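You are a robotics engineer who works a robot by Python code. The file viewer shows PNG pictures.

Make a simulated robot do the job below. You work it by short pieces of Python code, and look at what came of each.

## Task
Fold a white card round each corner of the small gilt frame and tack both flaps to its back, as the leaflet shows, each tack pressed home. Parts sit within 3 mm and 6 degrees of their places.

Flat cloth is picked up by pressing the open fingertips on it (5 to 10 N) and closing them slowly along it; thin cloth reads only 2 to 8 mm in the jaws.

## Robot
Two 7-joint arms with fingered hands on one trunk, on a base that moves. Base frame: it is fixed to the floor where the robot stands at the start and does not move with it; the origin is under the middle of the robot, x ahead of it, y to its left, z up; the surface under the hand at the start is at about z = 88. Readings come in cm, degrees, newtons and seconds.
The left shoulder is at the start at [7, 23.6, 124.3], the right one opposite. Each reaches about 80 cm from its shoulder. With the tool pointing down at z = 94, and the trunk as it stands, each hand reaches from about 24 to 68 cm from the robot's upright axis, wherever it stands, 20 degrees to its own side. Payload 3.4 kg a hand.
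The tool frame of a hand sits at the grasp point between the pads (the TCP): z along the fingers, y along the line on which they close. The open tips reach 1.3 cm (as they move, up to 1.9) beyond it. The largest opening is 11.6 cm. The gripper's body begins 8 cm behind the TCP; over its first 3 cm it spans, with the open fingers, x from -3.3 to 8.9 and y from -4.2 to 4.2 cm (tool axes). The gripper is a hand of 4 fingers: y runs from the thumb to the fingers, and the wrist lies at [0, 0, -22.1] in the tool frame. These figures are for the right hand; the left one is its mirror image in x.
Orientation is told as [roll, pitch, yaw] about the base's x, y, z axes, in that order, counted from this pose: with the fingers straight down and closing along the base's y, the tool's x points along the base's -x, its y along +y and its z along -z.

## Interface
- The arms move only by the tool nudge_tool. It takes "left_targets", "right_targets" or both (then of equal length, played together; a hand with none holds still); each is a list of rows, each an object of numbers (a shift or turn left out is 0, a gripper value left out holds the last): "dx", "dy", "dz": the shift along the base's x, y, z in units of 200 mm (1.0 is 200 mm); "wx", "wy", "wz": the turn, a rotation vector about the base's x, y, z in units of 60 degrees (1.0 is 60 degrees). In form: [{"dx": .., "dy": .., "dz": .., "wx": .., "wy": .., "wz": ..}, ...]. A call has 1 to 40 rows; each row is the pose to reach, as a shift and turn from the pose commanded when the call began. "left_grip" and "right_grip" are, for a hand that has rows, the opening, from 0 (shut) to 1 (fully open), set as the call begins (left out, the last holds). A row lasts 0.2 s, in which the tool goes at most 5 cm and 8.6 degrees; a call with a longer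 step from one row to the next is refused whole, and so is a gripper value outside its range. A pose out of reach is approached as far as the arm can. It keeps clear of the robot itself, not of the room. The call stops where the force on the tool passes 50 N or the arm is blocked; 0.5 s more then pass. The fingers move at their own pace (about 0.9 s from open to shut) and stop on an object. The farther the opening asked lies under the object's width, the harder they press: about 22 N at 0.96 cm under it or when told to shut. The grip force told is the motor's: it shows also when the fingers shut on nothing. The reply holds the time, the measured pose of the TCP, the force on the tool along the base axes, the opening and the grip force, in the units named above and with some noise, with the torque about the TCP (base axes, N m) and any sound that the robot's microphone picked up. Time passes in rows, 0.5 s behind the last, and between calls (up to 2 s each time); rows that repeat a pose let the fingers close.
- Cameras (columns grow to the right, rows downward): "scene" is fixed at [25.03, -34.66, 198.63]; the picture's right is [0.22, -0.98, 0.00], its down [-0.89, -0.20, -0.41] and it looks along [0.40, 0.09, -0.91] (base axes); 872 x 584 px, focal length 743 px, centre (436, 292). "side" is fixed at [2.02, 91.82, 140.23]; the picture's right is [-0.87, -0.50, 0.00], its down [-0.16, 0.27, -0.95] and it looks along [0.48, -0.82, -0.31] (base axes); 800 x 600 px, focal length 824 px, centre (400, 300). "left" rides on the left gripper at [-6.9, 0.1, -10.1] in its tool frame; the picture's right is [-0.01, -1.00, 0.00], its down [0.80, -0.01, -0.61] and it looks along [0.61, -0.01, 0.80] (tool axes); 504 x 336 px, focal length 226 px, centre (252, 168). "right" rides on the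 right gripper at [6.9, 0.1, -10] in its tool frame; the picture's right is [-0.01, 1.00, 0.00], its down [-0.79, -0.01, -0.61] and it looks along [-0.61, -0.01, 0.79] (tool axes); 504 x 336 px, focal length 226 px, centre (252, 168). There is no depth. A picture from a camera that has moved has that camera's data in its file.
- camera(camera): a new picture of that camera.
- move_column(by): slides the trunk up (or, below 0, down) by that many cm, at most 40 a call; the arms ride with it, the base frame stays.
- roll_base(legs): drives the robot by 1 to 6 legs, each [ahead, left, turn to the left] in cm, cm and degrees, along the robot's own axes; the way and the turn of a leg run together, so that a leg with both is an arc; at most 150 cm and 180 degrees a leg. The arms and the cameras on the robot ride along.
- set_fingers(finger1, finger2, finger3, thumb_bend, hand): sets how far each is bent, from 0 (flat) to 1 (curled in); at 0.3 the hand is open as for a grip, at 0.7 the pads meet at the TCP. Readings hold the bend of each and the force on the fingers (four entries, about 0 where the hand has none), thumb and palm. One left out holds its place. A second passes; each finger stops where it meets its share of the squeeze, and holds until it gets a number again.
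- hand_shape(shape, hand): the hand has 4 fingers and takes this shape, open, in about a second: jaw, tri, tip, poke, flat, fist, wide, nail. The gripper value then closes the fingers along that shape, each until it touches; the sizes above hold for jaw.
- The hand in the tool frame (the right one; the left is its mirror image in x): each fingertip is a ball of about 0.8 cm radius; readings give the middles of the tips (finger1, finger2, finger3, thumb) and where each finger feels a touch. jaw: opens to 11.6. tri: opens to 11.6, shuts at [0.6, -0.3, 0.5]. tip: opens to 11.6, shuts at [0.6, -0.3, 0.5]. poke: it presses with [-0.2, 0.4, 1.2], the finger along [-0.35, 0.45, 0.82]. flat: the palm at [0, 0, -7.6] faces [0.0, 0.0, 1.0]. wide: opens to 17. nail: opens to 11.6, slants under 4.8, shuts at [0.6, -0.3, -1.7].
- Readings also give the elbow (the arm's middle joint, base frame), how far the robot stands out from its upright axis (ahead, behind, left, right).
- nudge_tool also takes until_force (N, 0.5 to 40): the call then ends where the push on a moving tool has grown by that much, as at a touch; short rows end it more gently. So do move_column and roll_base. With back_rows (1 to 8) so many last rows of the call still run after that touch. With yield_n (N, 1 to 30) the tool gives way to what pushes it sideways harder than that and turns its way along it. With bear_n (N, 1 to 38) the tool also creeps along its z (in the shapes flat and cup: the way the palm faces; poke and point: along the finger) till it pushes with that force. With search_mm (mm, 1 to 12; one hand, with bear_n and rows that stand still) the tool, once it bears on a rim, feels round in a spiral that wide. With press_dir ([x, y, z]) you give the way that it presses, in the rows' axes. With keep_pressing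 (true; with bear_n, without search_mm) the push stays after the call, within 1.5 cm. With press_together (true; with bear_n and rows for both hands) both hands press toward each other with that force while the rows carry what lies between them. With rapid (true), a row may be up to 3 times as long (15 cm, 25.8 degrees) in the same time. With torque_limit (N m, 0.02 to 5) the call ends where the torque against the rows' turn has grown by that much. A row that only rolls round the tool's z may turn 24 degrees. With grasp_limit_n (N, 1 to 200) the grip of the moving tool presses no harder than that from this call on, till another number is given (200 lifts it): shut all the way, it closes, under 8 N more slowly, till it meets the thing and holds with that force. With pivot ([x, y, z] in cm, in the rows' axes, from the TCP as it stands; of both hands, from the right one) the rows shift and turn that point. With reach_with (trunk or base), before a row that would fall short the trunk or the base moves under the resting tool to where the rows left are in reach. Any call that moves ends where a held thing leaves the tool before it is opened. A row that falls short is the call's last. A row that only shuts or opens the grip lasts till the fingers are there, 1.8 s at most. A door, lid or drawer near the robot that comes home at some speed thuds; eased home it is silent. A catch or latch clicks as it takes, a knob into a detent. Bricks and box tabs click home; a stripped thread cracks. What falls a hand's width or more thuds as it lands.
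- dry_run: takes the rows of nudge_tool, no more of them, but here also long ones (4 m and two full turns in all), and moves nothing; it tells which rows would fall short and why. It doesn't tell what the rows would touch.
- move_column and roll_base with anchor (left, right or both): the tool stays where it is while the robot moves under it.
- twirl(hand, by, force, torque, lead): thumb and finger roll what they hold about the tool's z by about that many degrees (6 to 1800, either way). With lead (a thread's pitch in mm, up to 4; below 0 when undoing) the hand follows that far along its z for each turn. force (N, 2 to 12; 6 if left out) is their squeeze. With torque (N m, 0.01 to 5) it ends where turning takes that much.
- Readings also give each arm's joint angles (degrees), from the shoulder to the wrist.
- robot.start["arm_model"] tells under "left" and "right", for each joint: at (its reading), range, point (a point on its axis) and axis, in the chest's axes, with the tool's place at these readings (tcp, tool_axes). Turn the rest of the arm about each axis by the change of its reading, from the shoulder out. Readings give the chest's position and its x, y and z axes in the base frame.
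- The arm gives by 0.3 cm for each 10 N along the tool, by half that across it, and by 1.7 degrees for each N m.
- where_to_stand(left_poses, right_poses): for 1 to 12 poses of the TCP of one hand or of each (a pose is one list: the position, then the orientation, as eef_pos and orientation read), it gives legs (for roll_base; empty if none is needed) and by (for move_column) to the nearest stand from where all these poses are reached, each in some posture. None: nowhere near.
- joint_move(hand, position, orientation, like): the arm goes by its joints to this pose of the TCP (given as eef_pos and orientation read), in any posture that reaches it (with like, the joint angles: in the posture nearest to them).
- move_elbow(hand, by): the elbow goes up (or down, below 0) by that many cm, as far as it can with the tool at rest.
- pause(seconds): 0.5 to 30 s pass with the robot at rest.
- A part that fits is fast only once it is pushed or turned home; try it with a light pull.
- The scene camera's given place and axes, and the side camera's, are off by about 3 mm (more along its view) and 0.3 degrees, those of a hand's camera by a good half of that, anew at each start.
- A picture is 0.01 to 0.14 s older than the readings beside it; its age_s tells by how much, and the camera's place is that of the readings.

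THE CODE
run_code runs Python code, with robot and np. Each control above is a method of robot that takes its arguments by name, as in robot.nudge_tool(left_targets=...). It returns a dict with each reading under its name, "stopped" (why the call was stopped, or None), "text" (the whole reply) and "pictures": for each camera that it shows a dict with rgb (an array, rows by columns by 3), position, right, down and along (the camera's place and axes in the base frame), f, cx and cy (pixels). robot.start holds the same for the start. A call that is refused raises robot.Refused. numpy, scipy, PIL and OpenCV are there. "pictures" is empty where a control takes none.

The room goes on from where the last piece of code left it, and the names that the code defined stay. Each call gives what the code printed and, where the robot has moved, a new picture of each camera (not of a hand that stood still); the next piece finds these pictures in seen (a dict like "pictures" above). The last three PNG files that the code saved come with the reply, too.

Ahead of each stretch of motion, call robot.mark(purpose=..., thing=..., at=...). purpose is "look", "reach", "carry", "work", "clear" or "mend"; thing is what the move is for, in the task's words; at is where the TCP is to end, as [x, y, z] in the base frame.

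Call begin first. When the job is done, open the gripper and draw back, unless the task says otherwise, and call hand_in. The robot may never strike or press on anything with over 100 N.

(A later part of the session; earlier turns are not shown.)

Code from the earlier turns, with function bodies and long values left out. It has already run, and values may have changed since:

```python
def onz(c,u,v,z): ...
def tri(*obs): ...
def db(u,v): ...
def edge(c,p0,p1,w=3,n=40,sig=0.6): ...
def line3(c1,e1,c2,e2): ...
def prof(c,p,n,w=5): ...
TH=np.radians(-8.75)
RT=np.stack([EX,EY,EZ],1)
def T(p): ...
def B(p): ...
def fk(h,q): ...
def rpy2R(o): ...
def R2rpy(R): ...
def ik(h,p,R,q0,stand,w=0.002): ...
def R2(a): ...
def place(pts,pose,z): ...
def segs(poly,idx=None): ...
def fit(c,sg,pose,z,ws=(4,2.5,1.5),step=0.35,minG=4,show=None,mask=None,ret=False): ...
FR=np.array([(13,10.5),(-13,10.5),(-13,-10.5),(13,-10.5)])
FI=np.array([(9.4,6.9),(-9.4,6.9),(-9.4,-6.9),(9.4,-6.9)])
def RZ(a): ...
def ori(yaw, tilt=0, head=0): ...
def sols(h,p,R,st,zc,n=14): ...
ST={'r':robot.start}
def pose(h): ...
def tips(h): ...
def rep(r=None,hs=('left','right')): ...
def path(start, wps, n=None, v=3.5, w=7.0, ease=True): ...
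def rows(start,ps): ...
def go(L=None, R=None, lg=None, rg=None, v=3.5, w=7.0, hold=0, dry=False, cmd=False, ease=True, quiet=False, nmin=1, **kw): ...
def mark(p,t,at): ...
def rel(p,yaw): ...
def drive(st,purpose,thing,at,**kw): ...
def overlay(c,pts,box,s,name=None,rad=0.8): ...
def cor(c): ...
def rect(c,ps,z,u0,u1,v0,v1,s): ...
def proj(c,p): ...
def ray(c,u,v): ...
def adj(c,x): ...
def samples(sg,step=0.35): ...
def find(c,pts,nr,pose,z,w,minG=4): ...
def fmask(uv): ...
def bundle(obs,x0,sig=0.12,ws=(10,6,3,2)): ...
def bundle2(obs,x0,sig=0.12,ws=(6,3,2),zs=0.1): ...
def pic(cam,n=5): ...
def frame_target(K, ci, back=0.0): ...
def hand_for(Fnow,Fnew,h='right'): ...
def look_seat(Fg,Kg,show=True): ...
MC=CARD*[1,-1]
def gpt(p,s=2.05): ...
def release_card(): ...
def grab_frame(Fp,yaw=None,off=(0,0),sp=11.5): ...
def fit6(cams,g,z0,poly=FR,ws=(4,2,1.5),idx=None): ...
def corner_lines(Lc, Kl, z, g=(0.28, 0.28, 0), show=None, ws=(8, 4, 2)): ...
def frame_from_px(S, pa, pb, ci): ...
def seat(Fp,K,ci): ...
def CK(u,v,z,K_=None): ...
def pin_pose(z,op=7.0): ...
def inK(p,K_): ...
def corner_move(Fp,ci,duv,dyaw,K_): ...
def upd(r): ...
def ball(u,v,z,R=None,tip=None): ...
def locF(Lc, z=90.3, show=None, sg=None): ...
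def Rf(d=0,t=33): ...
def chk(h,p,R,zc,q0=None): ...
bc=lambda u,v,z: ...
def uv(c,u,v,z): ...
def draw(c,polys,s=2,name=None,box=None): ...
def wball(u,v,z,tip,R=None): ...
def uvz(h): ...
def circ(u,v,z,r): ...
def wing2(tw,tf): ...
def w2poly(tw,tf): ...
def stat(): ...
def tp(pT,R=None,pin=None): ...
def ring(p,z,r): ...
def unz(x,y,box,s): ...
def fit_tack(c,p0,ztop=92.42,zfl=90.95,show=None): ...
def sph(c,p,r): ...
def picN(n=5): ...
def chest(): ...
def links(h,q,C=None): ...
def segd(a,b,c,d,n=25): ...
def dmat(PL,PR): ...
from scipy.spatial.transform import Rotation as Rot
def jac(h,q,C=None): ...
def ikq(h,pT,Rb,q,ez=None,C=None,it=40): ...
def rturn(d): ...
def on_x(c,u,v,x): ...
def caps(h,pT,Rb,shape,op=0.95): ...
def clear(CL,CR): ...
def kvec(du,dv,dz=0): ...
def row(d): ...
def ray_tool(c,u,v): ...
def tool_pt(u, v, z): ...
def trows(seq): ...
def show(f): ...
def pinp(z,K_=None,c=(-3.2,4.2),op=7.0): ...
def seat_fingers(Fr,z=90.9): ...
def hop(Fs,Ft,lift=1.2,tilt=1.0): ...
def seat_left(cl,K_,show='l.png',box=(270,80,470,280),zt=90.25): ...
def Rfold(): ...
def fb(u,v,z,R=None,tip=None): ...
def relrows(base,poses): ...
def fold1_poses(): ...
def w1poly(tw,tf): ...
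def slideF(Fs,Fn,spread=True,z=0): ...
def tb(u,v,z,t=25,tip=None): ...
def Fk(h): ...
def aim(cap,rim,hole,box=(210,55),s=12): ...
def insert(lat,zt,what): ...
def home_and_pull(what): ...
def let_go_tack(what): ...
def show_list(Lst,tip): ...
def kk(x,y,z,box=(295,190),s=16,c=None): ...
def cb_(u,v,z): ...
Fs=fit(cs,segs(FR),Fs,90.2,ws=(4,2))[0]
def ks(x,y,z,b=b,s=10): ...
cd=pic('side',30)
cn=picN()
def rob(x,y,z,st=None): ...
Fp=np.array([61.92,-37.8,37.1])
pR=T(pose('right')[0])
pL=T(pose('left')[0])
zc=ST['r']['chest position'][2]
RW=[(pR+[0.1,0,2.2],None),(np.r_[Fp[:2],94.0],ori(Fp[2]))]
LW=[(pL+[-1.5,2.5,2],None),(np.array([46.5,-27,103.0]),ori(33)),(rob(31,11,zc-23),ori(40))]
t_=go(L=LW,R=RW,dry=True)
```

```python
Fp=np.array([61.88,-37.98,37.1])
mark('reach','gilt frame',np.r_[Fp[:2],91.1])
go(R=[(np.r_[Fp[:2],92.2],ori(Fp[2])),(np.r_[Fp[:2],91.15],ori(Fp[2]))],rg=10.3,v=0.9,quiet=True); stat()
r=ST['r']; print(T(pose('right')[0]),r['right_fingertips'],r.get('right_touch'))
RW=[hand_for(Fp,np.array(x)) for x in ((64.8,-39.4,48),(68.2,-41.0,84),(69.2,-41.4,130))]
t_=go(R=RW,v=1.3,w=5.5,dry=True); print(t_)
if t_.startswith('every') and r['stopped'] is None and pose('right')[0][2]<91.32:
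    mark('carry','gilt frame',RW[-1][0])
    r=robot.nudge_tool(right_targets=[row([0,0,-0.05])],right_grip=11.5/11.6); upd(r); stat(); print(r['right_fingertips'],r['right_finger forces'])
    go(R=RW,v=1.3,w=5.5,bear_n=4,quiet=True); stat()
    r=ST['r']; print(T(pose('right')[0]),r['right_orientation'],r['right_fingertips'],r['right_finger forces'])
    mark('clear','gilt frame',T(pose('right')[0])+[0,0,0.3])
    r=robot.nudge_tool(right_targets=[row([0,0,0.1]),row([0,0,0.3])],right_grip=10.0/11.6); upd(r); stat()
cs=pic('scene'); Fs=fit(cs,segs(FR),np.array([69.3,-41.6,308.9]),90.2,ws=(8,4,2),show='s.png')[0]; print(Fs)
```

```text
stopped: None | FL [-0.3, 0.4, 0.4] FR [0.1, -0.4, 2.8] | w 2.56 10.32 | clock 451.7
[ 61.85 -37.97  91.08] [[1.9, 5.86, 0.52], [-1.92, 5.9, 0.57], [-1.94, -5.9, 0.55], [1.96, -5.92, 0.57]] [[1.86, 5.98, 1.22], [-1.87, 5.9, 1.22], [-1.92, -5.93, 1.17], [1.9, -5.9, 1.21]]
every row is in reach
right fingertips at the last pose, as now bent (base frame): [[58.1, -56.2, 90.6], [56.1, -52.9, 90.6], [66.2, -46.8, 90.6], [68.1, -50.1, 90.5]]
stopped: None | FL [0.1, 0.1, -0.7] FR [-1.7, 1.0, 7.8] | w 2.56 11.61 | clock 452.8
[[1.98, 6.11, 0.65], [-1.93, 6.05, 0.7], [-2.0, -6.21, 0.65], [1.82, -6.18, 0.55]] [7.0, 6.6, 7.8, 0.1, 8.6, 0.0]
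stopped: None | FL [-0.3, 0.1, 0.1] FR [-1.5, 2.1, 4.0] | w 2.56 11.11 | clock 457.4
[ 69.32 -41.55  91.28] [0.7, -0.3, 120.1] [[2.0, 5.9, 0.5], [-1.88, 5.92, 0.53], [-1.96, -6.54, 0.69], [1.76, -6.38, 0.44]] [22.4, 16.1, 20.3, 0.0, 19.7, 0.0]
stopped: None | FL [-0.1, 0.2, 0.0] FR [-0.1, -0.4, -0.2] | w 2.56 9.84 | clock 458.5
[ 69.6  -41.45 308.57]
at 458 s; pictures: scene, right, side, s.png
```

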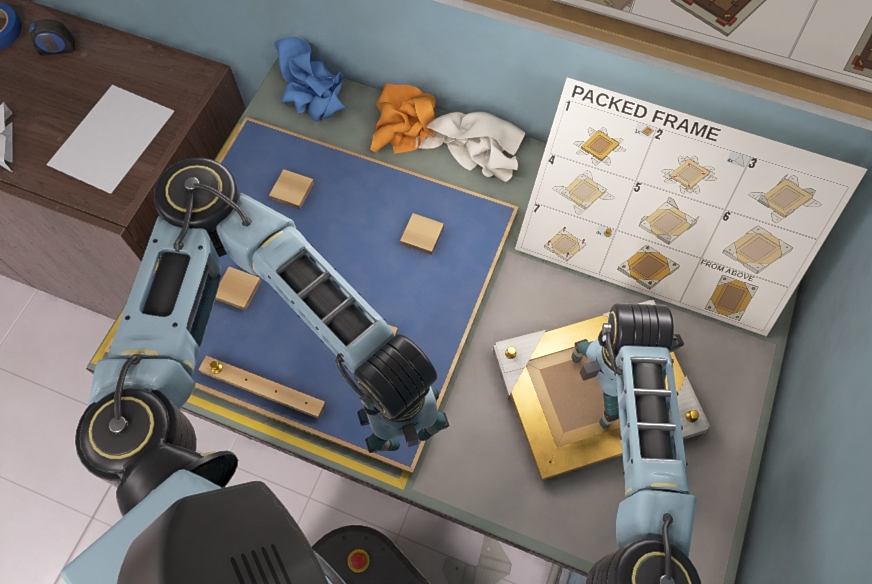

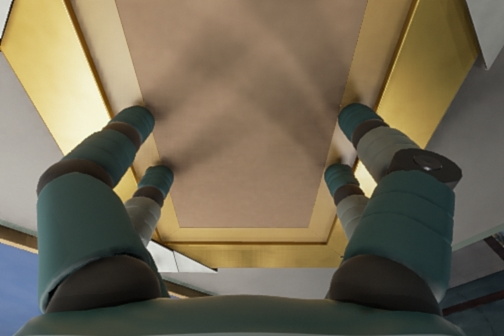

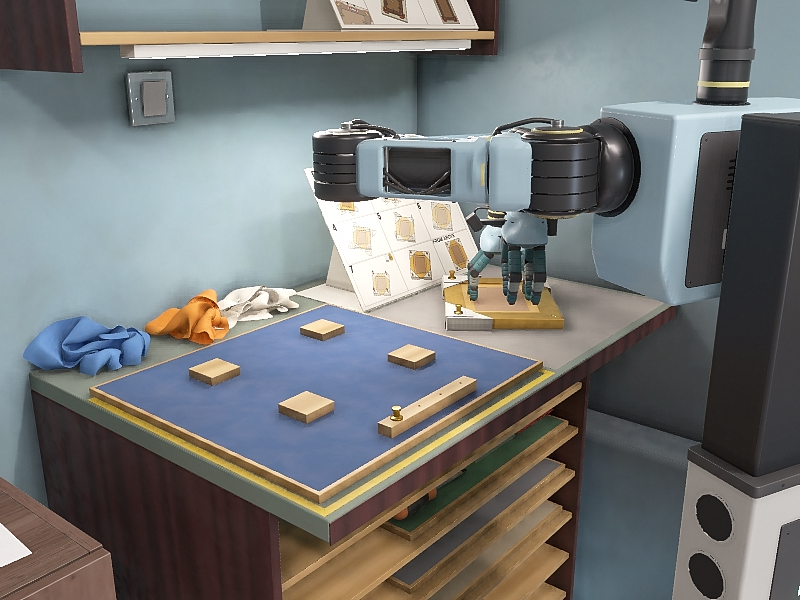

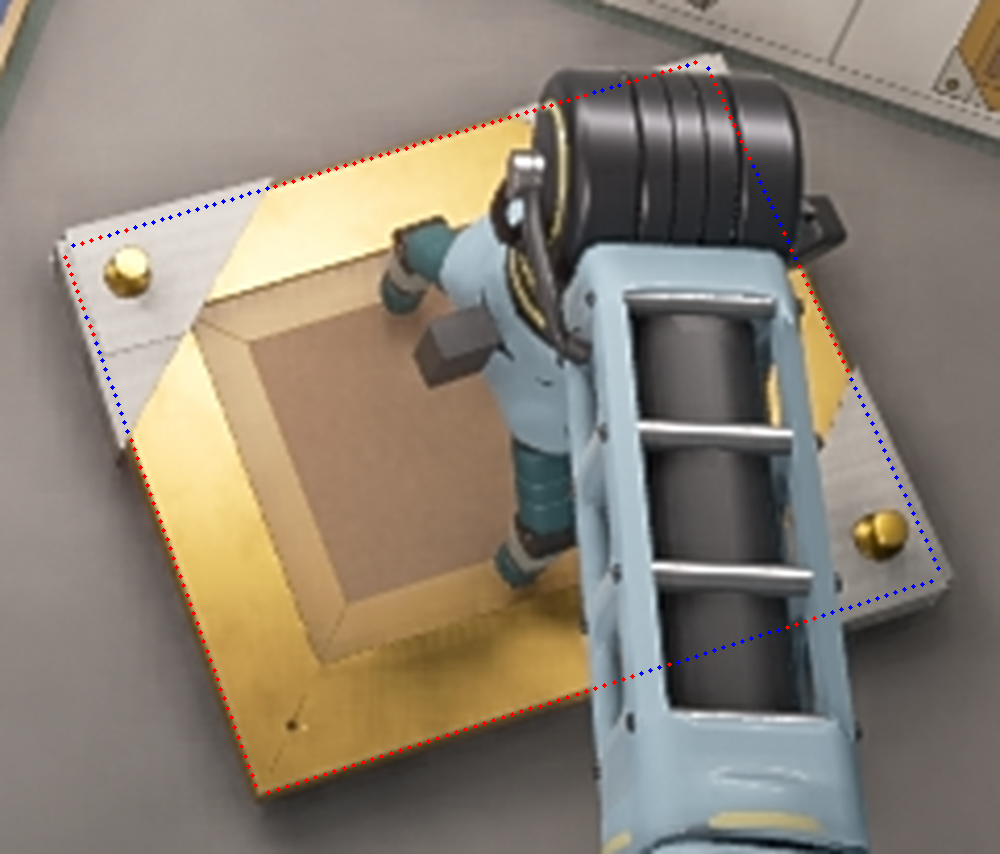

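```python
def Cst(st,z):
    return (np.r_[B([st[0]+0.4,st[1]-0.1,0])[:2],z],RZ(st[2]+np.degrees(TH)))
def hor(head,roll,pitch=0):
    # fingers horizontal toward table heading 'head' (pitch>0: up); roll 0: camera of right hand up, +90: camera to the left
    z=RZ(head)@np.array([np.cos(np.radians(pitch)),0,np.sin(np.radians(pitch))]); l=RZ(head)@np.array([0,1.,0]); up=np.cross(z,l)
    x=np.cos(np.radians(roll))*up+np.sin(np.radians(roll))*l
    return RT@np.c_[x,np.cross(z,x),z]
G=(2,-1,-5)
q=np.array(ST['r']['right_joint angles'])
for nm,zc,p,R_,ez in [('ride',124,(59,-9,97),ori(148),None),('retr',124,(45,-13,100),ori(110),None),('retr',124,(32,-15,101),ori(74),116),('low',58,(32,-15,35),ori(74),50),('hover',58,(43.3,-29,6),ori(74),None),('pick',58,(43.3,-29,-1),ori(74),None),
      ('back',58,(33,-20,25),ori(74),None),('up',124,(33,-20,96),ori(74),None),('turn',124,(40,-30,96),ori(150),None),('set',124,(45,-37.7,87.5),ori(227),None),
      ('mid',124,(42,-33,95),hor(8,60,-45),None),('pre',124,(35,-29,88.1),hor(8,90),None),('pinch',124,(40.3,-29.6,88.1),hor(8,90),None),('roll',124,(41,-35,100),hor(8,0),None),('place',124,(41,-40,88.1),hor(10,-90),None),('off',124,(35,-41,88.1),hor(10,-90),None)]:
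    q,P_,e=ikq('right',np.array(p,float),R_,q,ez,Cst(G,zc),it=80); print(nm,q.round(),'sh',P_[1].round(),'el',P_[3].round(),'wr',P_[5].round(),round(e,2))
cs=pic('scene',10); print(fit(cs,segs(MC),np.array([46.18,-35.05,-83.2]),0.15,ws=(3,2),show='s.png'))
```

```text
ride [  81.    4.  -83.   51. -101.   89.  -17.] sh [  7. -25. 124.] el [ 34. -27. 120.] wr [ 59.  -9. 119.] 0.0
retr [ 78.  32. -80. 105. -99.  96.  46.] sh [  7. -25. 124.] el [ 30. -39. 119.] wr [ 45. -13. 122.] 0.0
retr [  65.   44.  -69.  136. -100.  105.   99.] sh [  7. -25. 124.] el [ 25. -44. 116.] wr [ 32. -15. 123.] 0.0
low [  65.   44.  -69.  136. -100.  105.   99.] sh [  7. -25.  58.] el [ 25. -44.  50.] wr [ 32. -15.  57.] 0.0
hover [  45.   44.  -83.   83. -120.   63.   54.] sh [  7. -25.  58.] el [ 21. -43.  43.] wr [ 43. -29.  28.] 0.0
pick [  41.   35.  -84.   64. -120.   54.   48.] sh [  7. -25.  58.] el [ 22. -40.  40.] wr [ 43. -29.  21.] 0.0
back [  54.   56.  -77.  132. -116.   90.   85.] sh [  7. -25.  58.] el [ 20. -47.  48.] wr [ 33. -20.  47.] 0.0
up [  59.   57.  -72.  136. -108.   96.   87.] sh [  7. -25. 124.] el [ 20. -48. 116.] wr [ 33. -20. 118.] 0.0
turn [  64.   67.  -72.  120. -102.   89.  -13.] sh [  7. -25. 124.] el [ 17. -50. 119.] wr [ 40. -30. 118.] 0.0
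set [  61.   64.  -79.   97. -105.   77. -108.] sh [  7. -25. 124.] el [ 18. -49. 117.] wr [ 45. -38. 110.] 0.0
mid [  51.   95.  -84.  139. -160.   37.  -83.] sh [  7. -25. 124.] el [  5. -53. 124.] wr [ 27. -35. 111.] 0.0
pre [  88.  -22. -146.  142. -163.  114.   30.] sh [  7. -25. 124.] el [ 33. -16. 121.] wr [  8. -11. 104.] 26.59
pinch [  97.  -22. -146.  139. -163.  114.   33.] sh [  7. -25. 124.] el [ 33. -16. 125.] wr [ 11. -10. 104.] 27.61
roll [ 124.  -22. -146.  143. -163.  114.  140.] sh [  7. -25. 124.] el [ 30. -15. 136.] wr [ 19. -12. 108.] 29.8
place [  97.  -17. -146.  143. -163.  114.  171.] sh [  7. -25. 124.] el [ 34. -18. 125.] wr [ 12. -12. 105.] 35.1
off [  87.  -22. -146.  143. -163.  114.  171.] sh [  7. -25. 124.] el [ 33. -16. 120.] wr [  7. -11. 105.] 38.06
(array([ 46.27, -34.99, -84.37]), 95, 139, 0.33)
at 458 s; pictures: s.png
```

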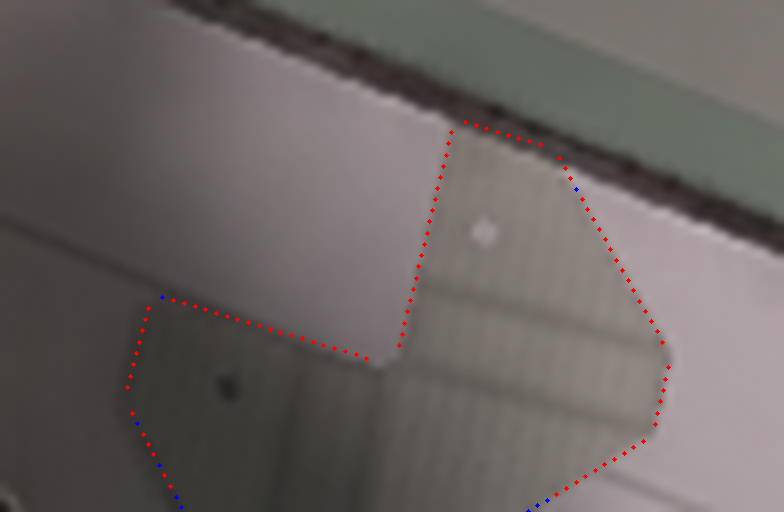

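```python
rng=np.random.default_rng(0)
def iks(h,p,R_,C,n=14):
    rg_=np.array(robot.start['arm_model'][h]['range']); out=[]
    for i in range(n):
        q0=rg_.mean(1)+(rng.random(7)-.5)*(rg_[:,1]-rg_[:,0])*0.7
        q,P_,e=ikq(h,np.array(p,float),R_,q0,None,C,it=45)
        if e<0.1 and Rot.from_matrix(links(h,q,C)[1]@R_.T).magnitude()<0.02: out.append((q,P_))
    return out
import time; t0=time.time()
for st,zc in ((G,124),(G,114),((-5,-2,-8),114)):
    for nm,p,R_ in (('pinch',(40.3,-29.6,88.1),hor(5,90)),('place',(41,-40,88.1),hor(5,-90))):
        print(st,zc,nm)
        for q,P_ in sorted(iks('right',p,R_,Cst(st,zc),10),key=lambda a:a[1][3,2]): print('   ',q.round(),'el',P_[3].round(),'wr',P_[5].round())
print(time.time()-t0)
```

```text
(2, -1, -5) 124 pinch
    [-35. -16.  21. 109. -66.  40.  59.] el [ -6. -17. 101.] wr [ 18. -32.  88.]
    [ -33.  -22.   25.  109.  107.  -46. -118.] el [ -4. -15. 101.] wr [ 18. -32.  88.]
    [-41.  23.  -5. 109.  21.  24.  -6.] el [ -8. -34. 103.] wr [ 18. -32.  88.]
    [153. 126. 145. 109.  75.  47. -40.] el [ -1. -46. 107.] wr [ 18. -32.  88.]
    [  35.   65. -109.  109.  100.   76.  -41.] el [ 12. -49. 112.] wr [ 18. -32.  88.]
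(2, -1, -5) 124 place
    [ -28.   -2.   30.  100.  -61.   43. -112.] el [ -4. -25.  99.] wr [ 19. -42.  88.]
    [ -29.   -1.   29.  100.  -58.   42. -114.] el [ -4. -25.  99.] wr [ 19. -42.  88.]
    [-38.  51. -10. 100.  52.  39. 170.] el [ -3. -45. 109.] wr [ 19. -42.  88.]
(2, -1, -5) 114 pinch
    [-42. -18.  18. 132. -86.  36.  85.] el [ -8. -16.  93.] wr [ 18. -32.  88.]
    [-40. -22.  21. 132. -89.  40.  85.] el [ -7. -15.  93.] wr [ 18. -32.  88.]
    [-40. -22.  21. 132.  91. -40. -95.] el [ -7. -15.  93.] wr [ 18. -32.  88.]
    [-46.  -5.  13. 132. -75.  23.  81.] el [-10. -22.  93.] wr [ 18. -32.  88.]
    [-47.   4.  10. 132. -62.  15.  71.] el [-11. -26.  93.] wr [ 18. -32.  88.]
    [-49.  19.   5. 132.  10.   8.   7.] el [-11. -33.  95.] wr [ 18. -32.  88.]
    [151. 104. 146. 132.  98.  57. -52.] el [  3. -51. 106.] wr [ 18. -32.  88.]
    [  77.   76. -146.  132.  -73.  -76.  133.] el [ 12. -52. 110.] wr [ 18. -32.  88.]
(2, -1, -5) 114 place
    [ -53.   38.   18.  122.   29.   17. -171.] el [ -9. -41.  99.] wr [ 19. -42.  88.]
    [  86.   97. -146.  122.  -90.  -56.  -27.] el [  3. -52. 112.] wr [ 19. -42.  88.]
    [  40.   94. -103.  122.   93.   61.  153.] el [  5. -52. 113.] wr [ 19. -42.  88.]
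    [ 24.  94. -87. 122. -86. -62. -27.] el [  5. -52. 113.] wr [ 19. -42.  88.]
    [148.  83. 146. 122.  97.  67. 154.] el [  8. -53. 114.] wr [ 19. -42.  88.]
(-5, -2, -8) 114 pinch
    [-28.  20.  -4. 123. -18.  -2.  34.] el [-12. -34.  90.] wr [ 18. -32.  88.]
    [ -3.  63. -45. 123. 108.  43. -62.] el [ -3. -50. 100.] wr [ 18. -32.  88.]
    [ 23.  69. -74. 123. 112.  53. -57.] el [  1. -51. 103.] wr [ 18. -32.  88.]
    [ 28.  70. -80. 123. -68. -55. 124.] el [  1. -52. 104.] wr [ 18. -32.  88.]
    [ 37.  70. -90. 123. -67. -57. 125.] el [  3. -52. 105.] wr [ 18. -32.  88.]
    [  49.   70. -102.  123.  -65.  -60.  127.] el [  4. -52. 106.] wr [ 18. -32.  88.]
(-5, -2, -8) 114 place
    [ -4. -22.  41. 114.  73. -59.  97.] el [  0. -18.  88.] wr [ 19. -42.  88.]
    [  -4.  -22.   41.  114. -107.   58.  -83.] el [  0. -18.  88.] wr [ 19. -42.  88.]
    [-25.  20.  13. 114. 107. -16.  97.] el [-11. -35.  90.] wr [ 19. -42.  88.]
    [ 18.  80. -66. 114. 100.  46. 147.] el [ -2. -53. 108.] wr [ 19. -42.  88.]
    [  61.   81. -112.  114.  -77.  -52.  -31.] el [  1. -53. 110.] wr [ 19. -42.  88.]
    [  91.  -15.  146.  114.    1. -112.   35.] el [ 26. -25. 112.] wr [ 19. -42.  88.]
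13.206748723983765
at 458 s; pictures: none, as the robot has not moved
```

```python
G=(2,1,-6)
pR=T(pose('right')[0])
RW=[(pR+[0,0,2.5],None),(np.array([62,-34,101.]),ori(95))]
t_=go(R=RW,dry=True); print(t_)
if t_.startswith('every'):
    mark('mend','fourth white card',RW[-1][0])
    go(R=RW,quiet=True); stat()
    if ST['r']['stopped'] is not None: go(R=RW,quiet=True); stat()
    print(T(np.array(ST['r']['right_elbow'])),T(pose('right')[0]))
    if pose('right')[0][2]>99:
        drive(G,'mend','fourth white card',[50,-3,101])
print(ST['r']['stands out'])
```

```text
every row is in reach
right fingertips at the last pose, as now bent (base frame): [[50.5, -44.5, 100.5], [50.7, -40.7, 100.4], [61.7, -41.4, 100.5], [61.6, -45.1, 100.5]]
stopped: None | FL [0.2, 0.4, 0.6] FR [-0.1, 0.8, -0.1] | w 2.56 9.91 | clock 460.5
[ 38.19 -53.16 120.66] [ 62.03 -34.05 100.99]
t 462.7 stopped None base [2.15, 0.71, -14.8] chest z 124.29 []
left T [ 33.84   8.97 101.  ] rpy [-0.3 -0.2 58.6] F [ 0.1 -0.2 -0.7] w 2.56 gf 0.0 ff [0.0, 0.0, 0.1, 0.1, 0.0, 0.0] elbow [ 34.4  39.3 123.6] q [88.0, 46.3, -90.7, 137.1, -93.0, 89.6, 65.5]
right T [ 49.53  -2.95 101.14] rpy [ -0.1   0.2 114.3] F [ 0.  -0.2 -0.2] w 9.91 gf 0.0 ff [0.0, 0.0, 0.0, 0.0, 0.1, 0.0] elbow [ 33.4 -28.7 120.5] q [81.1, 11.8, -80.7, 82.3, -99.9, 96.0, 39.0]
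stand [2.02 1.03] -6.050000000000001
[55.1, 26.3, 47.6, 32.7]
at 463 s; pictures: scene, right, left, side
```

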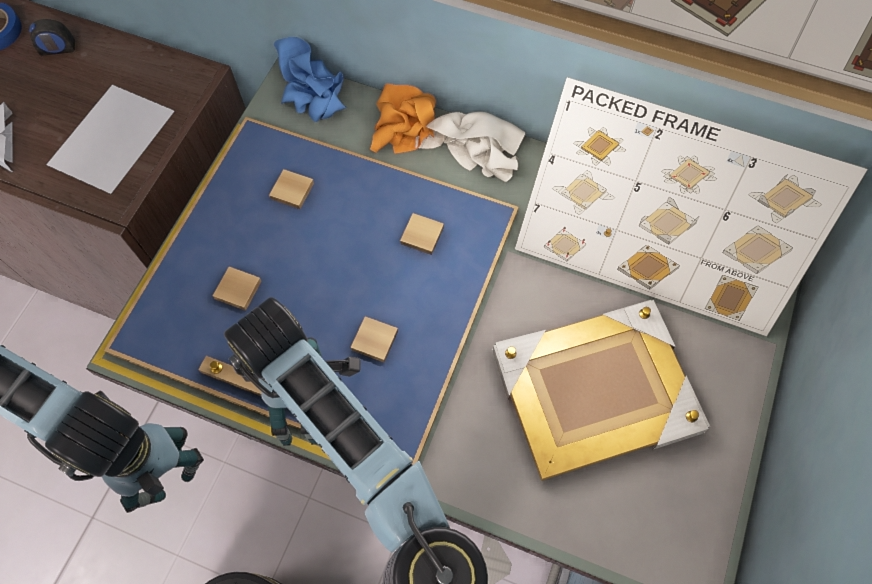

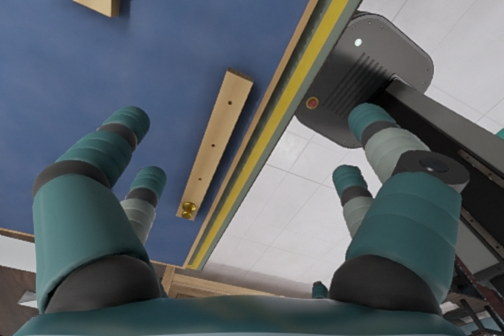

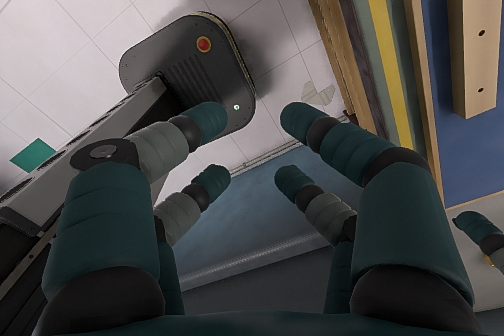

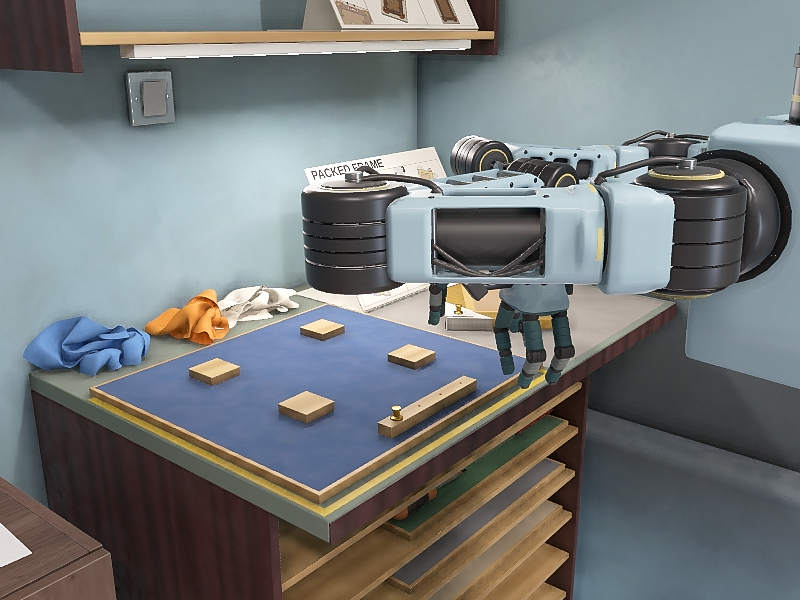

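```python
cl=pic('left',6); cr=pic('right',6); cd=pic('side',6)
for a,b_ in (((312.3,102.5),(204,44.5)),((358.5,42.3),(237,107))):
    p_,e_=tri((cr,*a),(cl,*b_)); print(T(p_),e_)
zb=p_[2]
print('base outline',[T(onz(cl,*uv,zb)).round(1) for uv in ((198,13),(225,30),(252,95),(252,118),(238,131))])
print('boxing foot',[T(onz(cl,*uv,0)).round(1) for uv in ((232,174),(300,143))])
print('card',T(onz(cl,318,95,0)))
G_=lambda x,y,z:[np.array([x,y,z],float)]
polys=[([(54.5,-40,0),(54.5,30,0)],(255,0,0)),([(0,-53,0),(70,-53,0)],(0,255,0)),([(0,-53,58),(70,-53,58)],(0,255,0)),([(43.9,-67,84.5),(43.9,31,84.5)],(0,255,255)),([(54.5,-40,84),(54.5,30,84)],(255,0,255))]
polys=[([np.array(a)+(np.array(b_)-np.array(a))*s for s in np.linspace(0,1,12)],c_) for (a,b_),c_ in polys]
draw(cl,polys,3,'l.png',(150,0,504,300)); draw(cd,polys,2,'d.png',(250,280,800,600));
```

```text
[17.31 11.54 23.89] [0.08, 0.08]
[ 14.94 -12.58  24.57] [0.18, 0.18]
base outline [array([21.4, 19.5, 24.6]), array([26. , 11.4, 24.6]), array([ 22.6, -11.4,  24.6]), array([ 17.8, -19.5,  24.6]), array([  9.7, -21.5,  24.6])]
boxing foot [array([-17.5, -54.9,   0. ]), array([ 27.9, -56.3,   0. ])]
card [ 46.51 -35.58   0.  ]
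at 463 s; pictures: l.png, d.png
```

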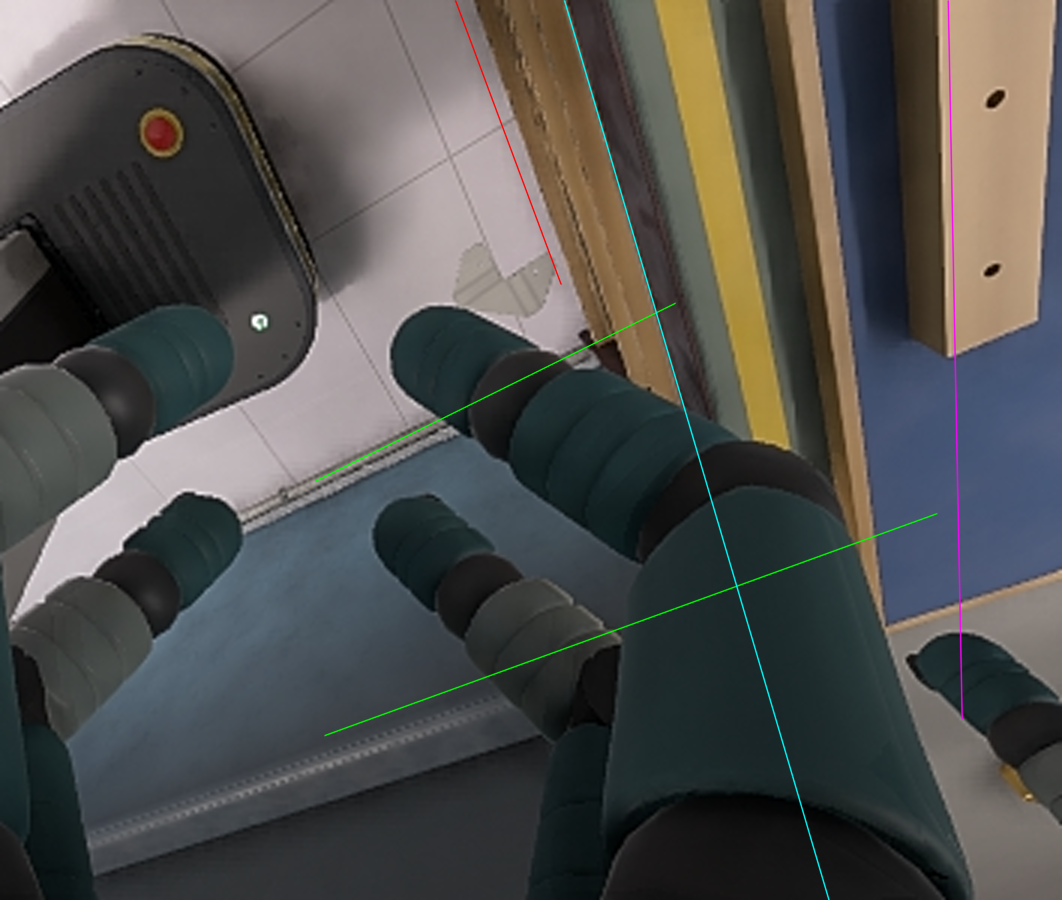

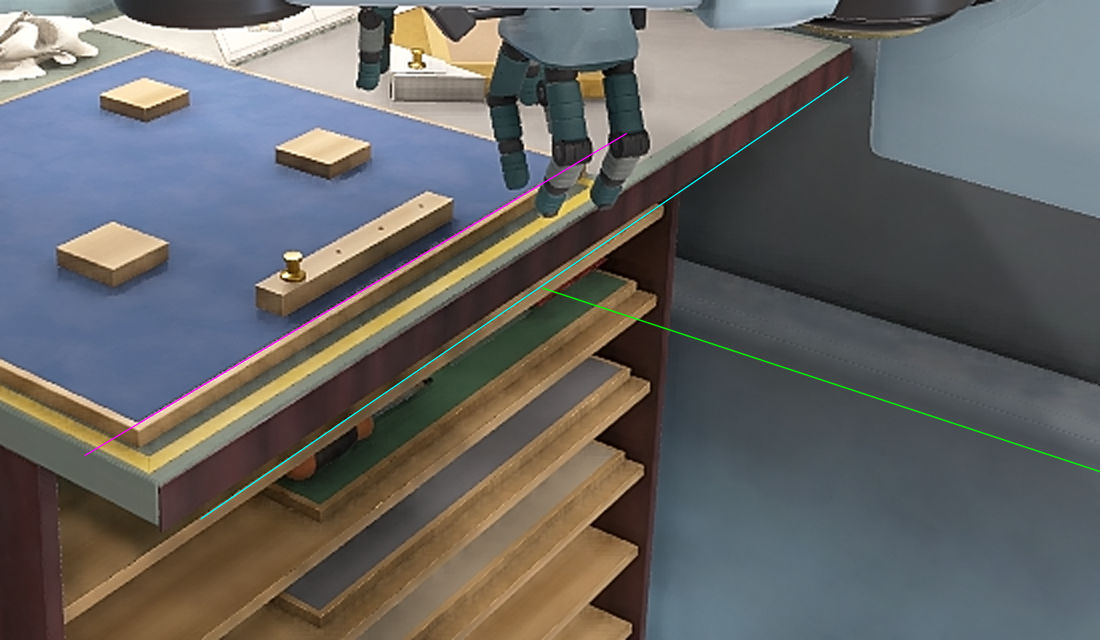

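```python
RW=[(np.array([32.5,-14,101.]),ori(74))]
t_=go(R=RW,dry=True); print(t_)
if t_.startswith('every'):
    mark('mend','fourth white card',RW[-1][0])
    r=robot.hand_shape(shape='nail',hand='right'); upd(r); print(r['right_fingertips'],r['right_bend'])
    go(R=RW,rg=4.8,quiet=True); stat()
r=ST['r']; print(r['right_fingertips'],r['right_bend'],T(np.array(r['right_elbow'])),r['right_joint angles'],r['stands out'])
cr=pic('right',6); draw(cr,[],2,'r.png');
cs=pic('scene',6); draw(cs,[],6,'s.png',(230,430,420,584));
```

```text
every row is in reach
right fingertips at the last pose, as now bent (base frame): [[24.1, -18.2, 100.3], [25.7, -14.8, 100.3], [36.2, -19.6, 100.4], [34.7, -23.0, 100.3]]
[[1.94, 6.57, 0.33], [-1.9, 6.56, 0.51], [-1.87, -6.61, 0.34], [1.83, -6.59, 0.49]] [0.3, 0.3, 0.3, 0.3]
stopped: None | FL [-0.5, 0.0, 0.2] FR [0.9, -0.7, 0.4] | w 2.56 4.67 | clock 465.7
[[1.91, 2.78, -1.46], [-1.86, 2.82, -1.28], [-1.83, -2.88, -1.45], [1.88, -2.83, -1.41]] [0.59, 0.58, 0.59, 0.48] [ 24.39 -43.26 118.89] [72.9, 47.1, -76.1, 136.1, -97.6, 98.7, 96.8] [39.6, 26.3, 47.4, 48.4]
at 466 s; pictures: scene, right, side, r.png, s.png
```

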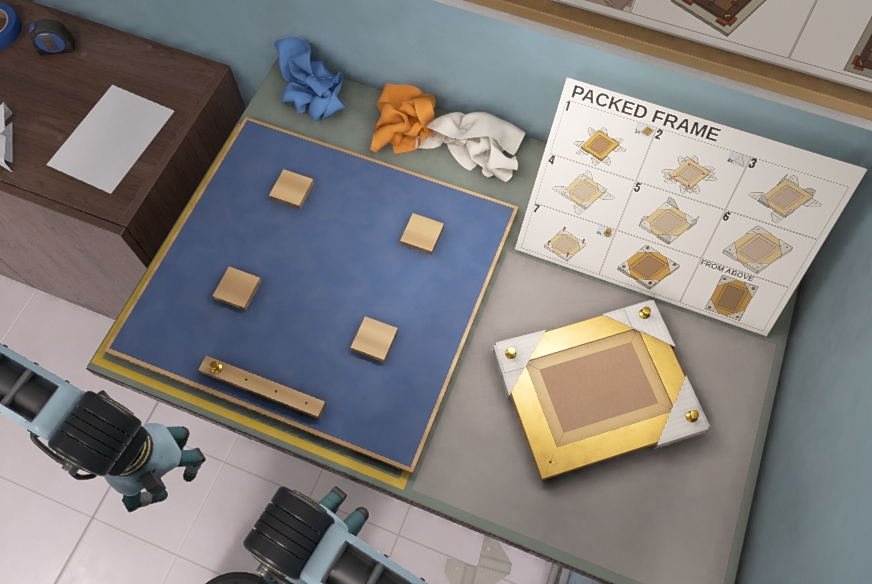

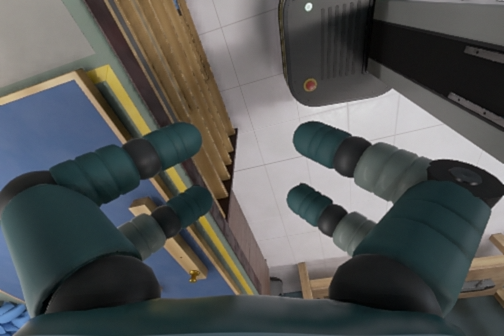

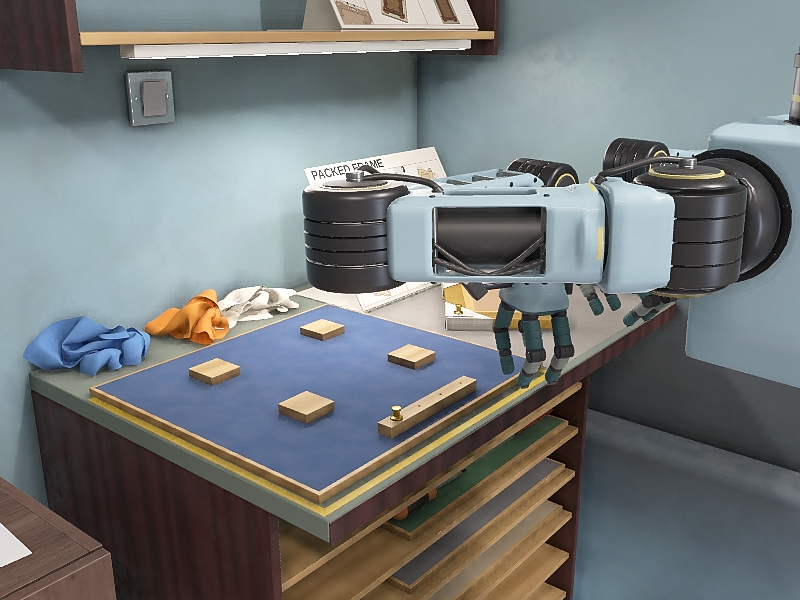

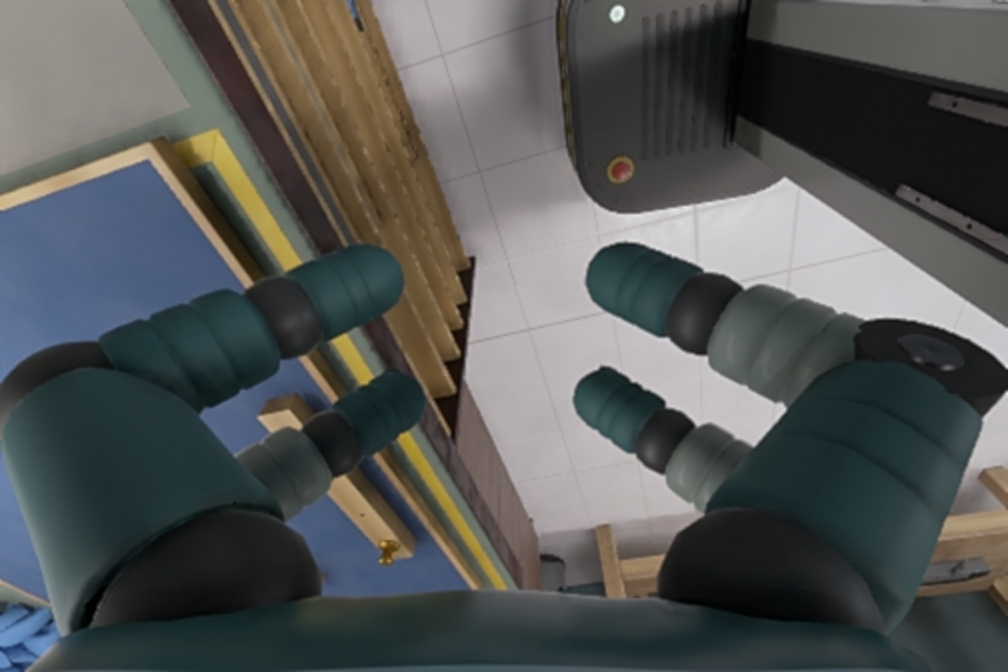

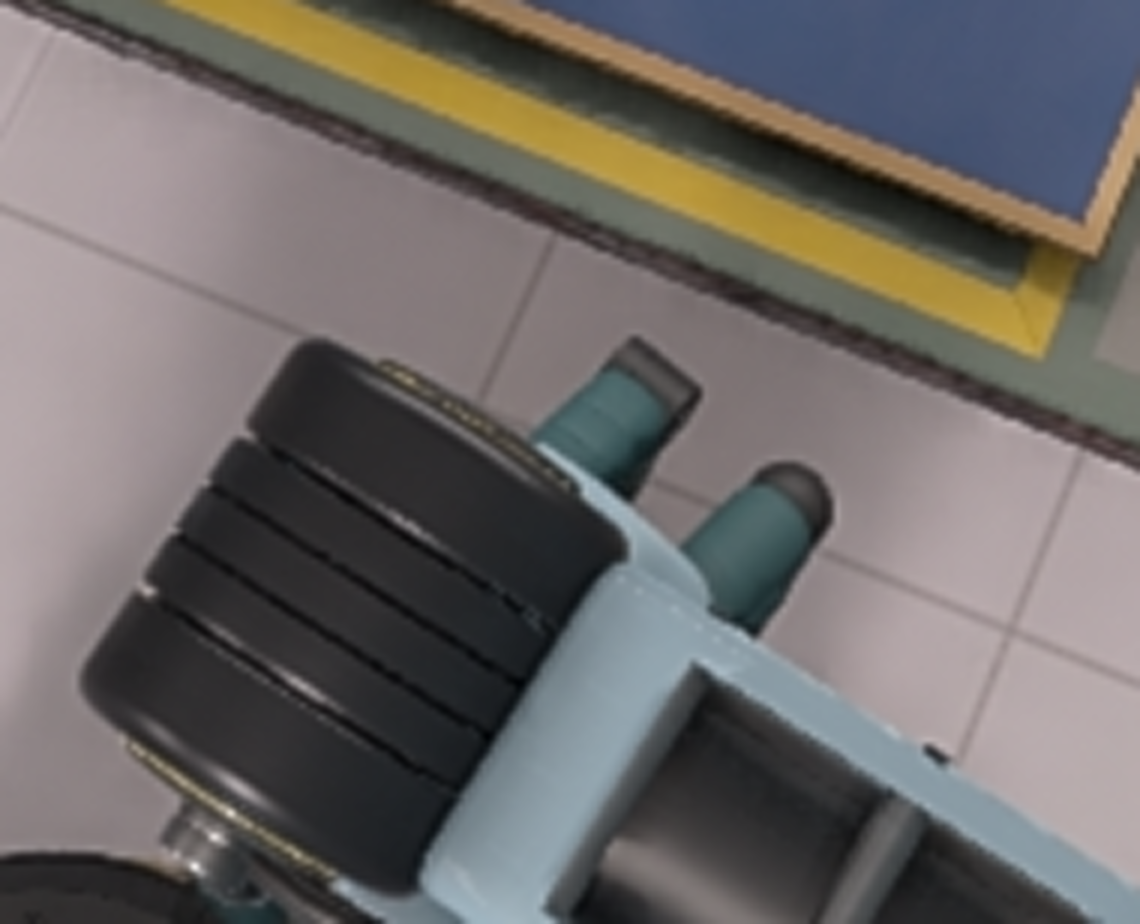

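```python
mark('mend','fourth white card',[32.5,-14,35])
r=robot.move_column(by=-40); upd(r); stat(); print(r['chest position'],T(pose('right')[0]),T(pose('left')[0]),T(np.array(r['right_elbow'])))
if r['stopped'] is None:
    r=robot.move_column(by=58-r['chest position'][2]); upd(r); stat(); print(r['chest position'],T(pose('right')[0]),T(pose('left')[0]),T(np.array(r['right_elbow'])))
cl=pic('left',6); cr=pic('right',6)
KD=np.array([46.2,-35.05,-83.5])
print(fit(cl,segs(MC),KD,0.15,ws=(6,4,2),show='l.png'))
```

```text
stopped: None | FL [0.0, 0.9, -0.2] FR [0.4, -0.9, -0.3] | w 2.56 4.72 | clock 470.7
[2.37, 0.62, 84.26] [ 32.3  -14.14  61.17] [33.85  8.84 60.92] [ 24.41 -43.05  78.96]
stopped: None | FL [0.1, -0.4, -0.1] FR [0.2, -0.7, 0.2] | w 2.56 4.72 | clock 474.3
[2.28, 0.59, 58.29] [ 32.3  -14.19  34.91] [33.85  8.8  34.72] [ 24.6  -43.43  52.99]
(array([ 46.75, -33.82, -77.26]), 35, 139, 0.33)
at 474 s; pictures: scene, right, left, side, l.png
```

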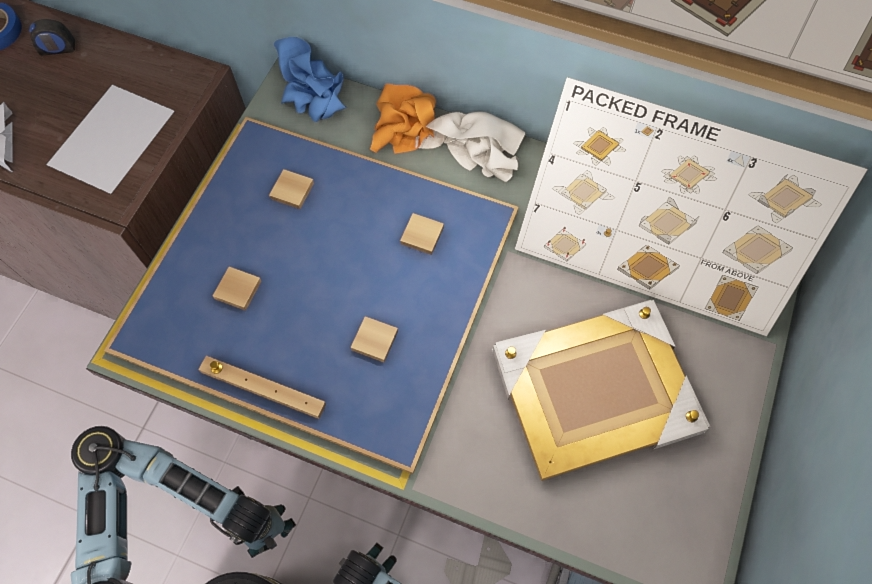

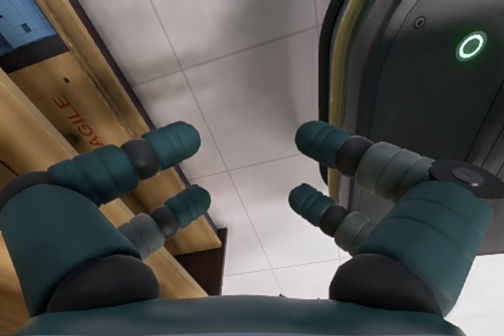

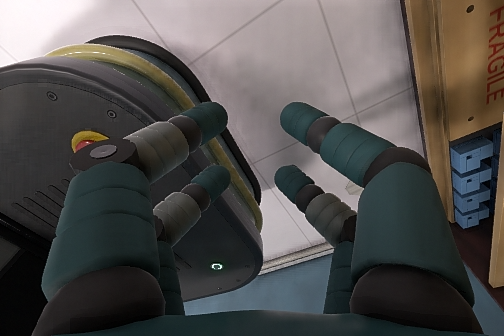

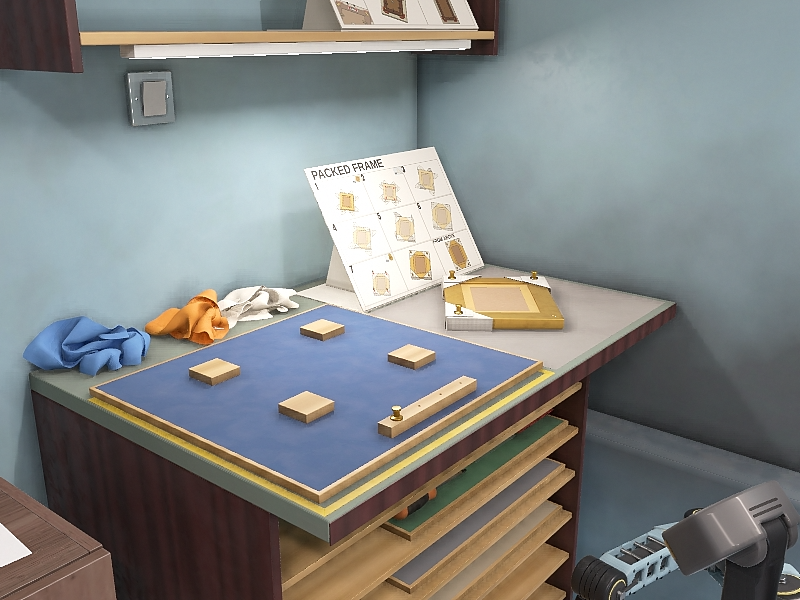

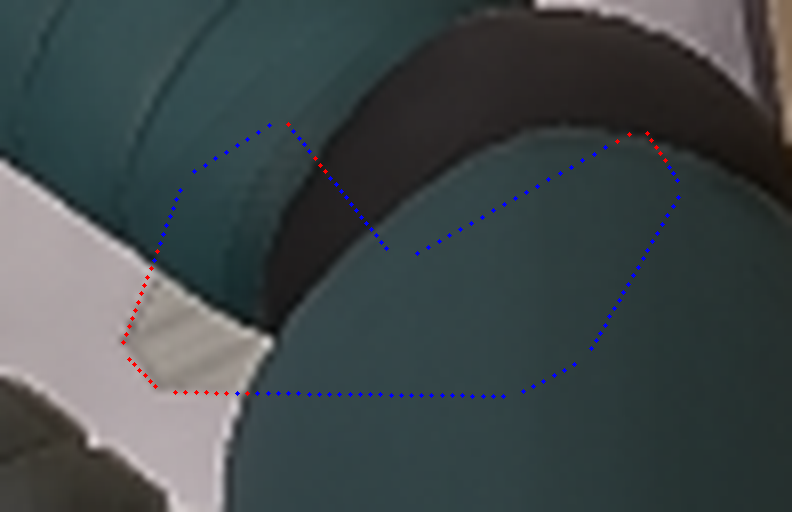

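```python
print('cabinet foot',[T(onz(cr,*uv,0)).round(1) for uv in ((80,0),(140,100),(185,178))],[T(onz(cl,*uv,0)).round(1) for uv in ((398,0),(422,150))])
def chord(KD,d=4.9):
    ap=np.array([-10.74,-0.38]); a=ap+[d,0]; b=ap+d*np.array([1,-1])/2**.5
    A_=KD[:2]+R2(KD[2])@a; B_=KD[:2]+R2(KD[2])@b; y=(B_-A_)/np.linalg.norm(B_-A_)
    return (A_+B_)/2,np.degrees(np.arctan2(y[1],y[0]))-90,np.linalg.norm(B_-A_)
NP=np.array([1.9,0,0.])
def ntcp(m,yaw,z): return np.r_[T(B(np.r_[m,0])-ori(yaw)@NP)[:2],z]
m,yw,L_=chord(KD); print(m,yw,L_)
RW=[(np.array([38,-19,28.]),ori(74)),(np.array([43,-25.5,14.]),ori(yw)),(ntcp(m,yw,3.5),ori(yw))]
q=np.array(ST['r']['right_joint angles'])
for p,R_ in RW+[(ntcp(m,yw,-0.8),ori(yw))]:
    q,P_,e=ikq('right',p,R_,q); print(p.round(1),q.round(),P_[3].round(1),round(e,2))
t_=go(R=RW+[(ntcp(m,yw,-0.8),ori(yw))],dry=True); print(t_)
if t_.startswith('every'):
    mark('mend','fourth white card',ntcp(m,yw,-0.5))
    go(R=RW,v=3.0,quiet=True); stat(); print(T(pose('right')[0]),T(np.array(ST['r']['right_elbow'])),ST['r']['chest position'])
    cr=pic('right',8)
    print(fit(cr,segs(MC),KD,0.15,ws=(14,8,4,2),mask=fmask,show='r.png'))
```

```text
cabinet foot [array([ 56.7, -27.7,   0. ]), array([ 56.8, -10.8,   0. ]), array([57.5, 10.5,  0. ])] [array([57.1,  2. ,  0. ]), array([ 56.9, -30.5,   0. ])]
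[ 43.36 -28.77] 73.99999999999997 3.75029763717788
[ 38. -19.  28.] [  67.   52.  -82.  122. -107.   89.   79.] [ 21.8 -44.8  51.5] 0.0
[ 43.  -25.5  14. ] [  57.   49.  -88.   96. -115.   70.   61.] [ 21.2 -43.6  47.5] 0.0
[ 43.9 -26.9   3.5] [  49.   38.  -91.   73. -116.   57.   52.] [ 22.4 -39.5  43.2] 0.0
[ 43.9 -26.9  -0.8] [  46.   31.  -91.   60. -115.   52.   47.] [ 22.8 -36.8  41.1] 0.0
every row is in reach
right fingertips at the last pose, as now bent (base frame): [[36.0, -33.7, 0.5], [37.5, -30.2, 0.5], [42.7, -32.6, 0.5], [41.2, -36.0, 0.5]]
stopped: None | FL [-0.5, 0.3, -0.2] FR [-0.7, -0.7, -0.6] | w 2.56 4.75 | clock 477.9
[ 43.69 -26.71   3.47] [ 22.02 -39.49  42.98] [2.29, 0.58, 58.29]
(array([ 46.7 , -34.61, -83.4 ]), 54, 139, 0.51)
at 478 s; pictures: scene, right, side, r.png
```

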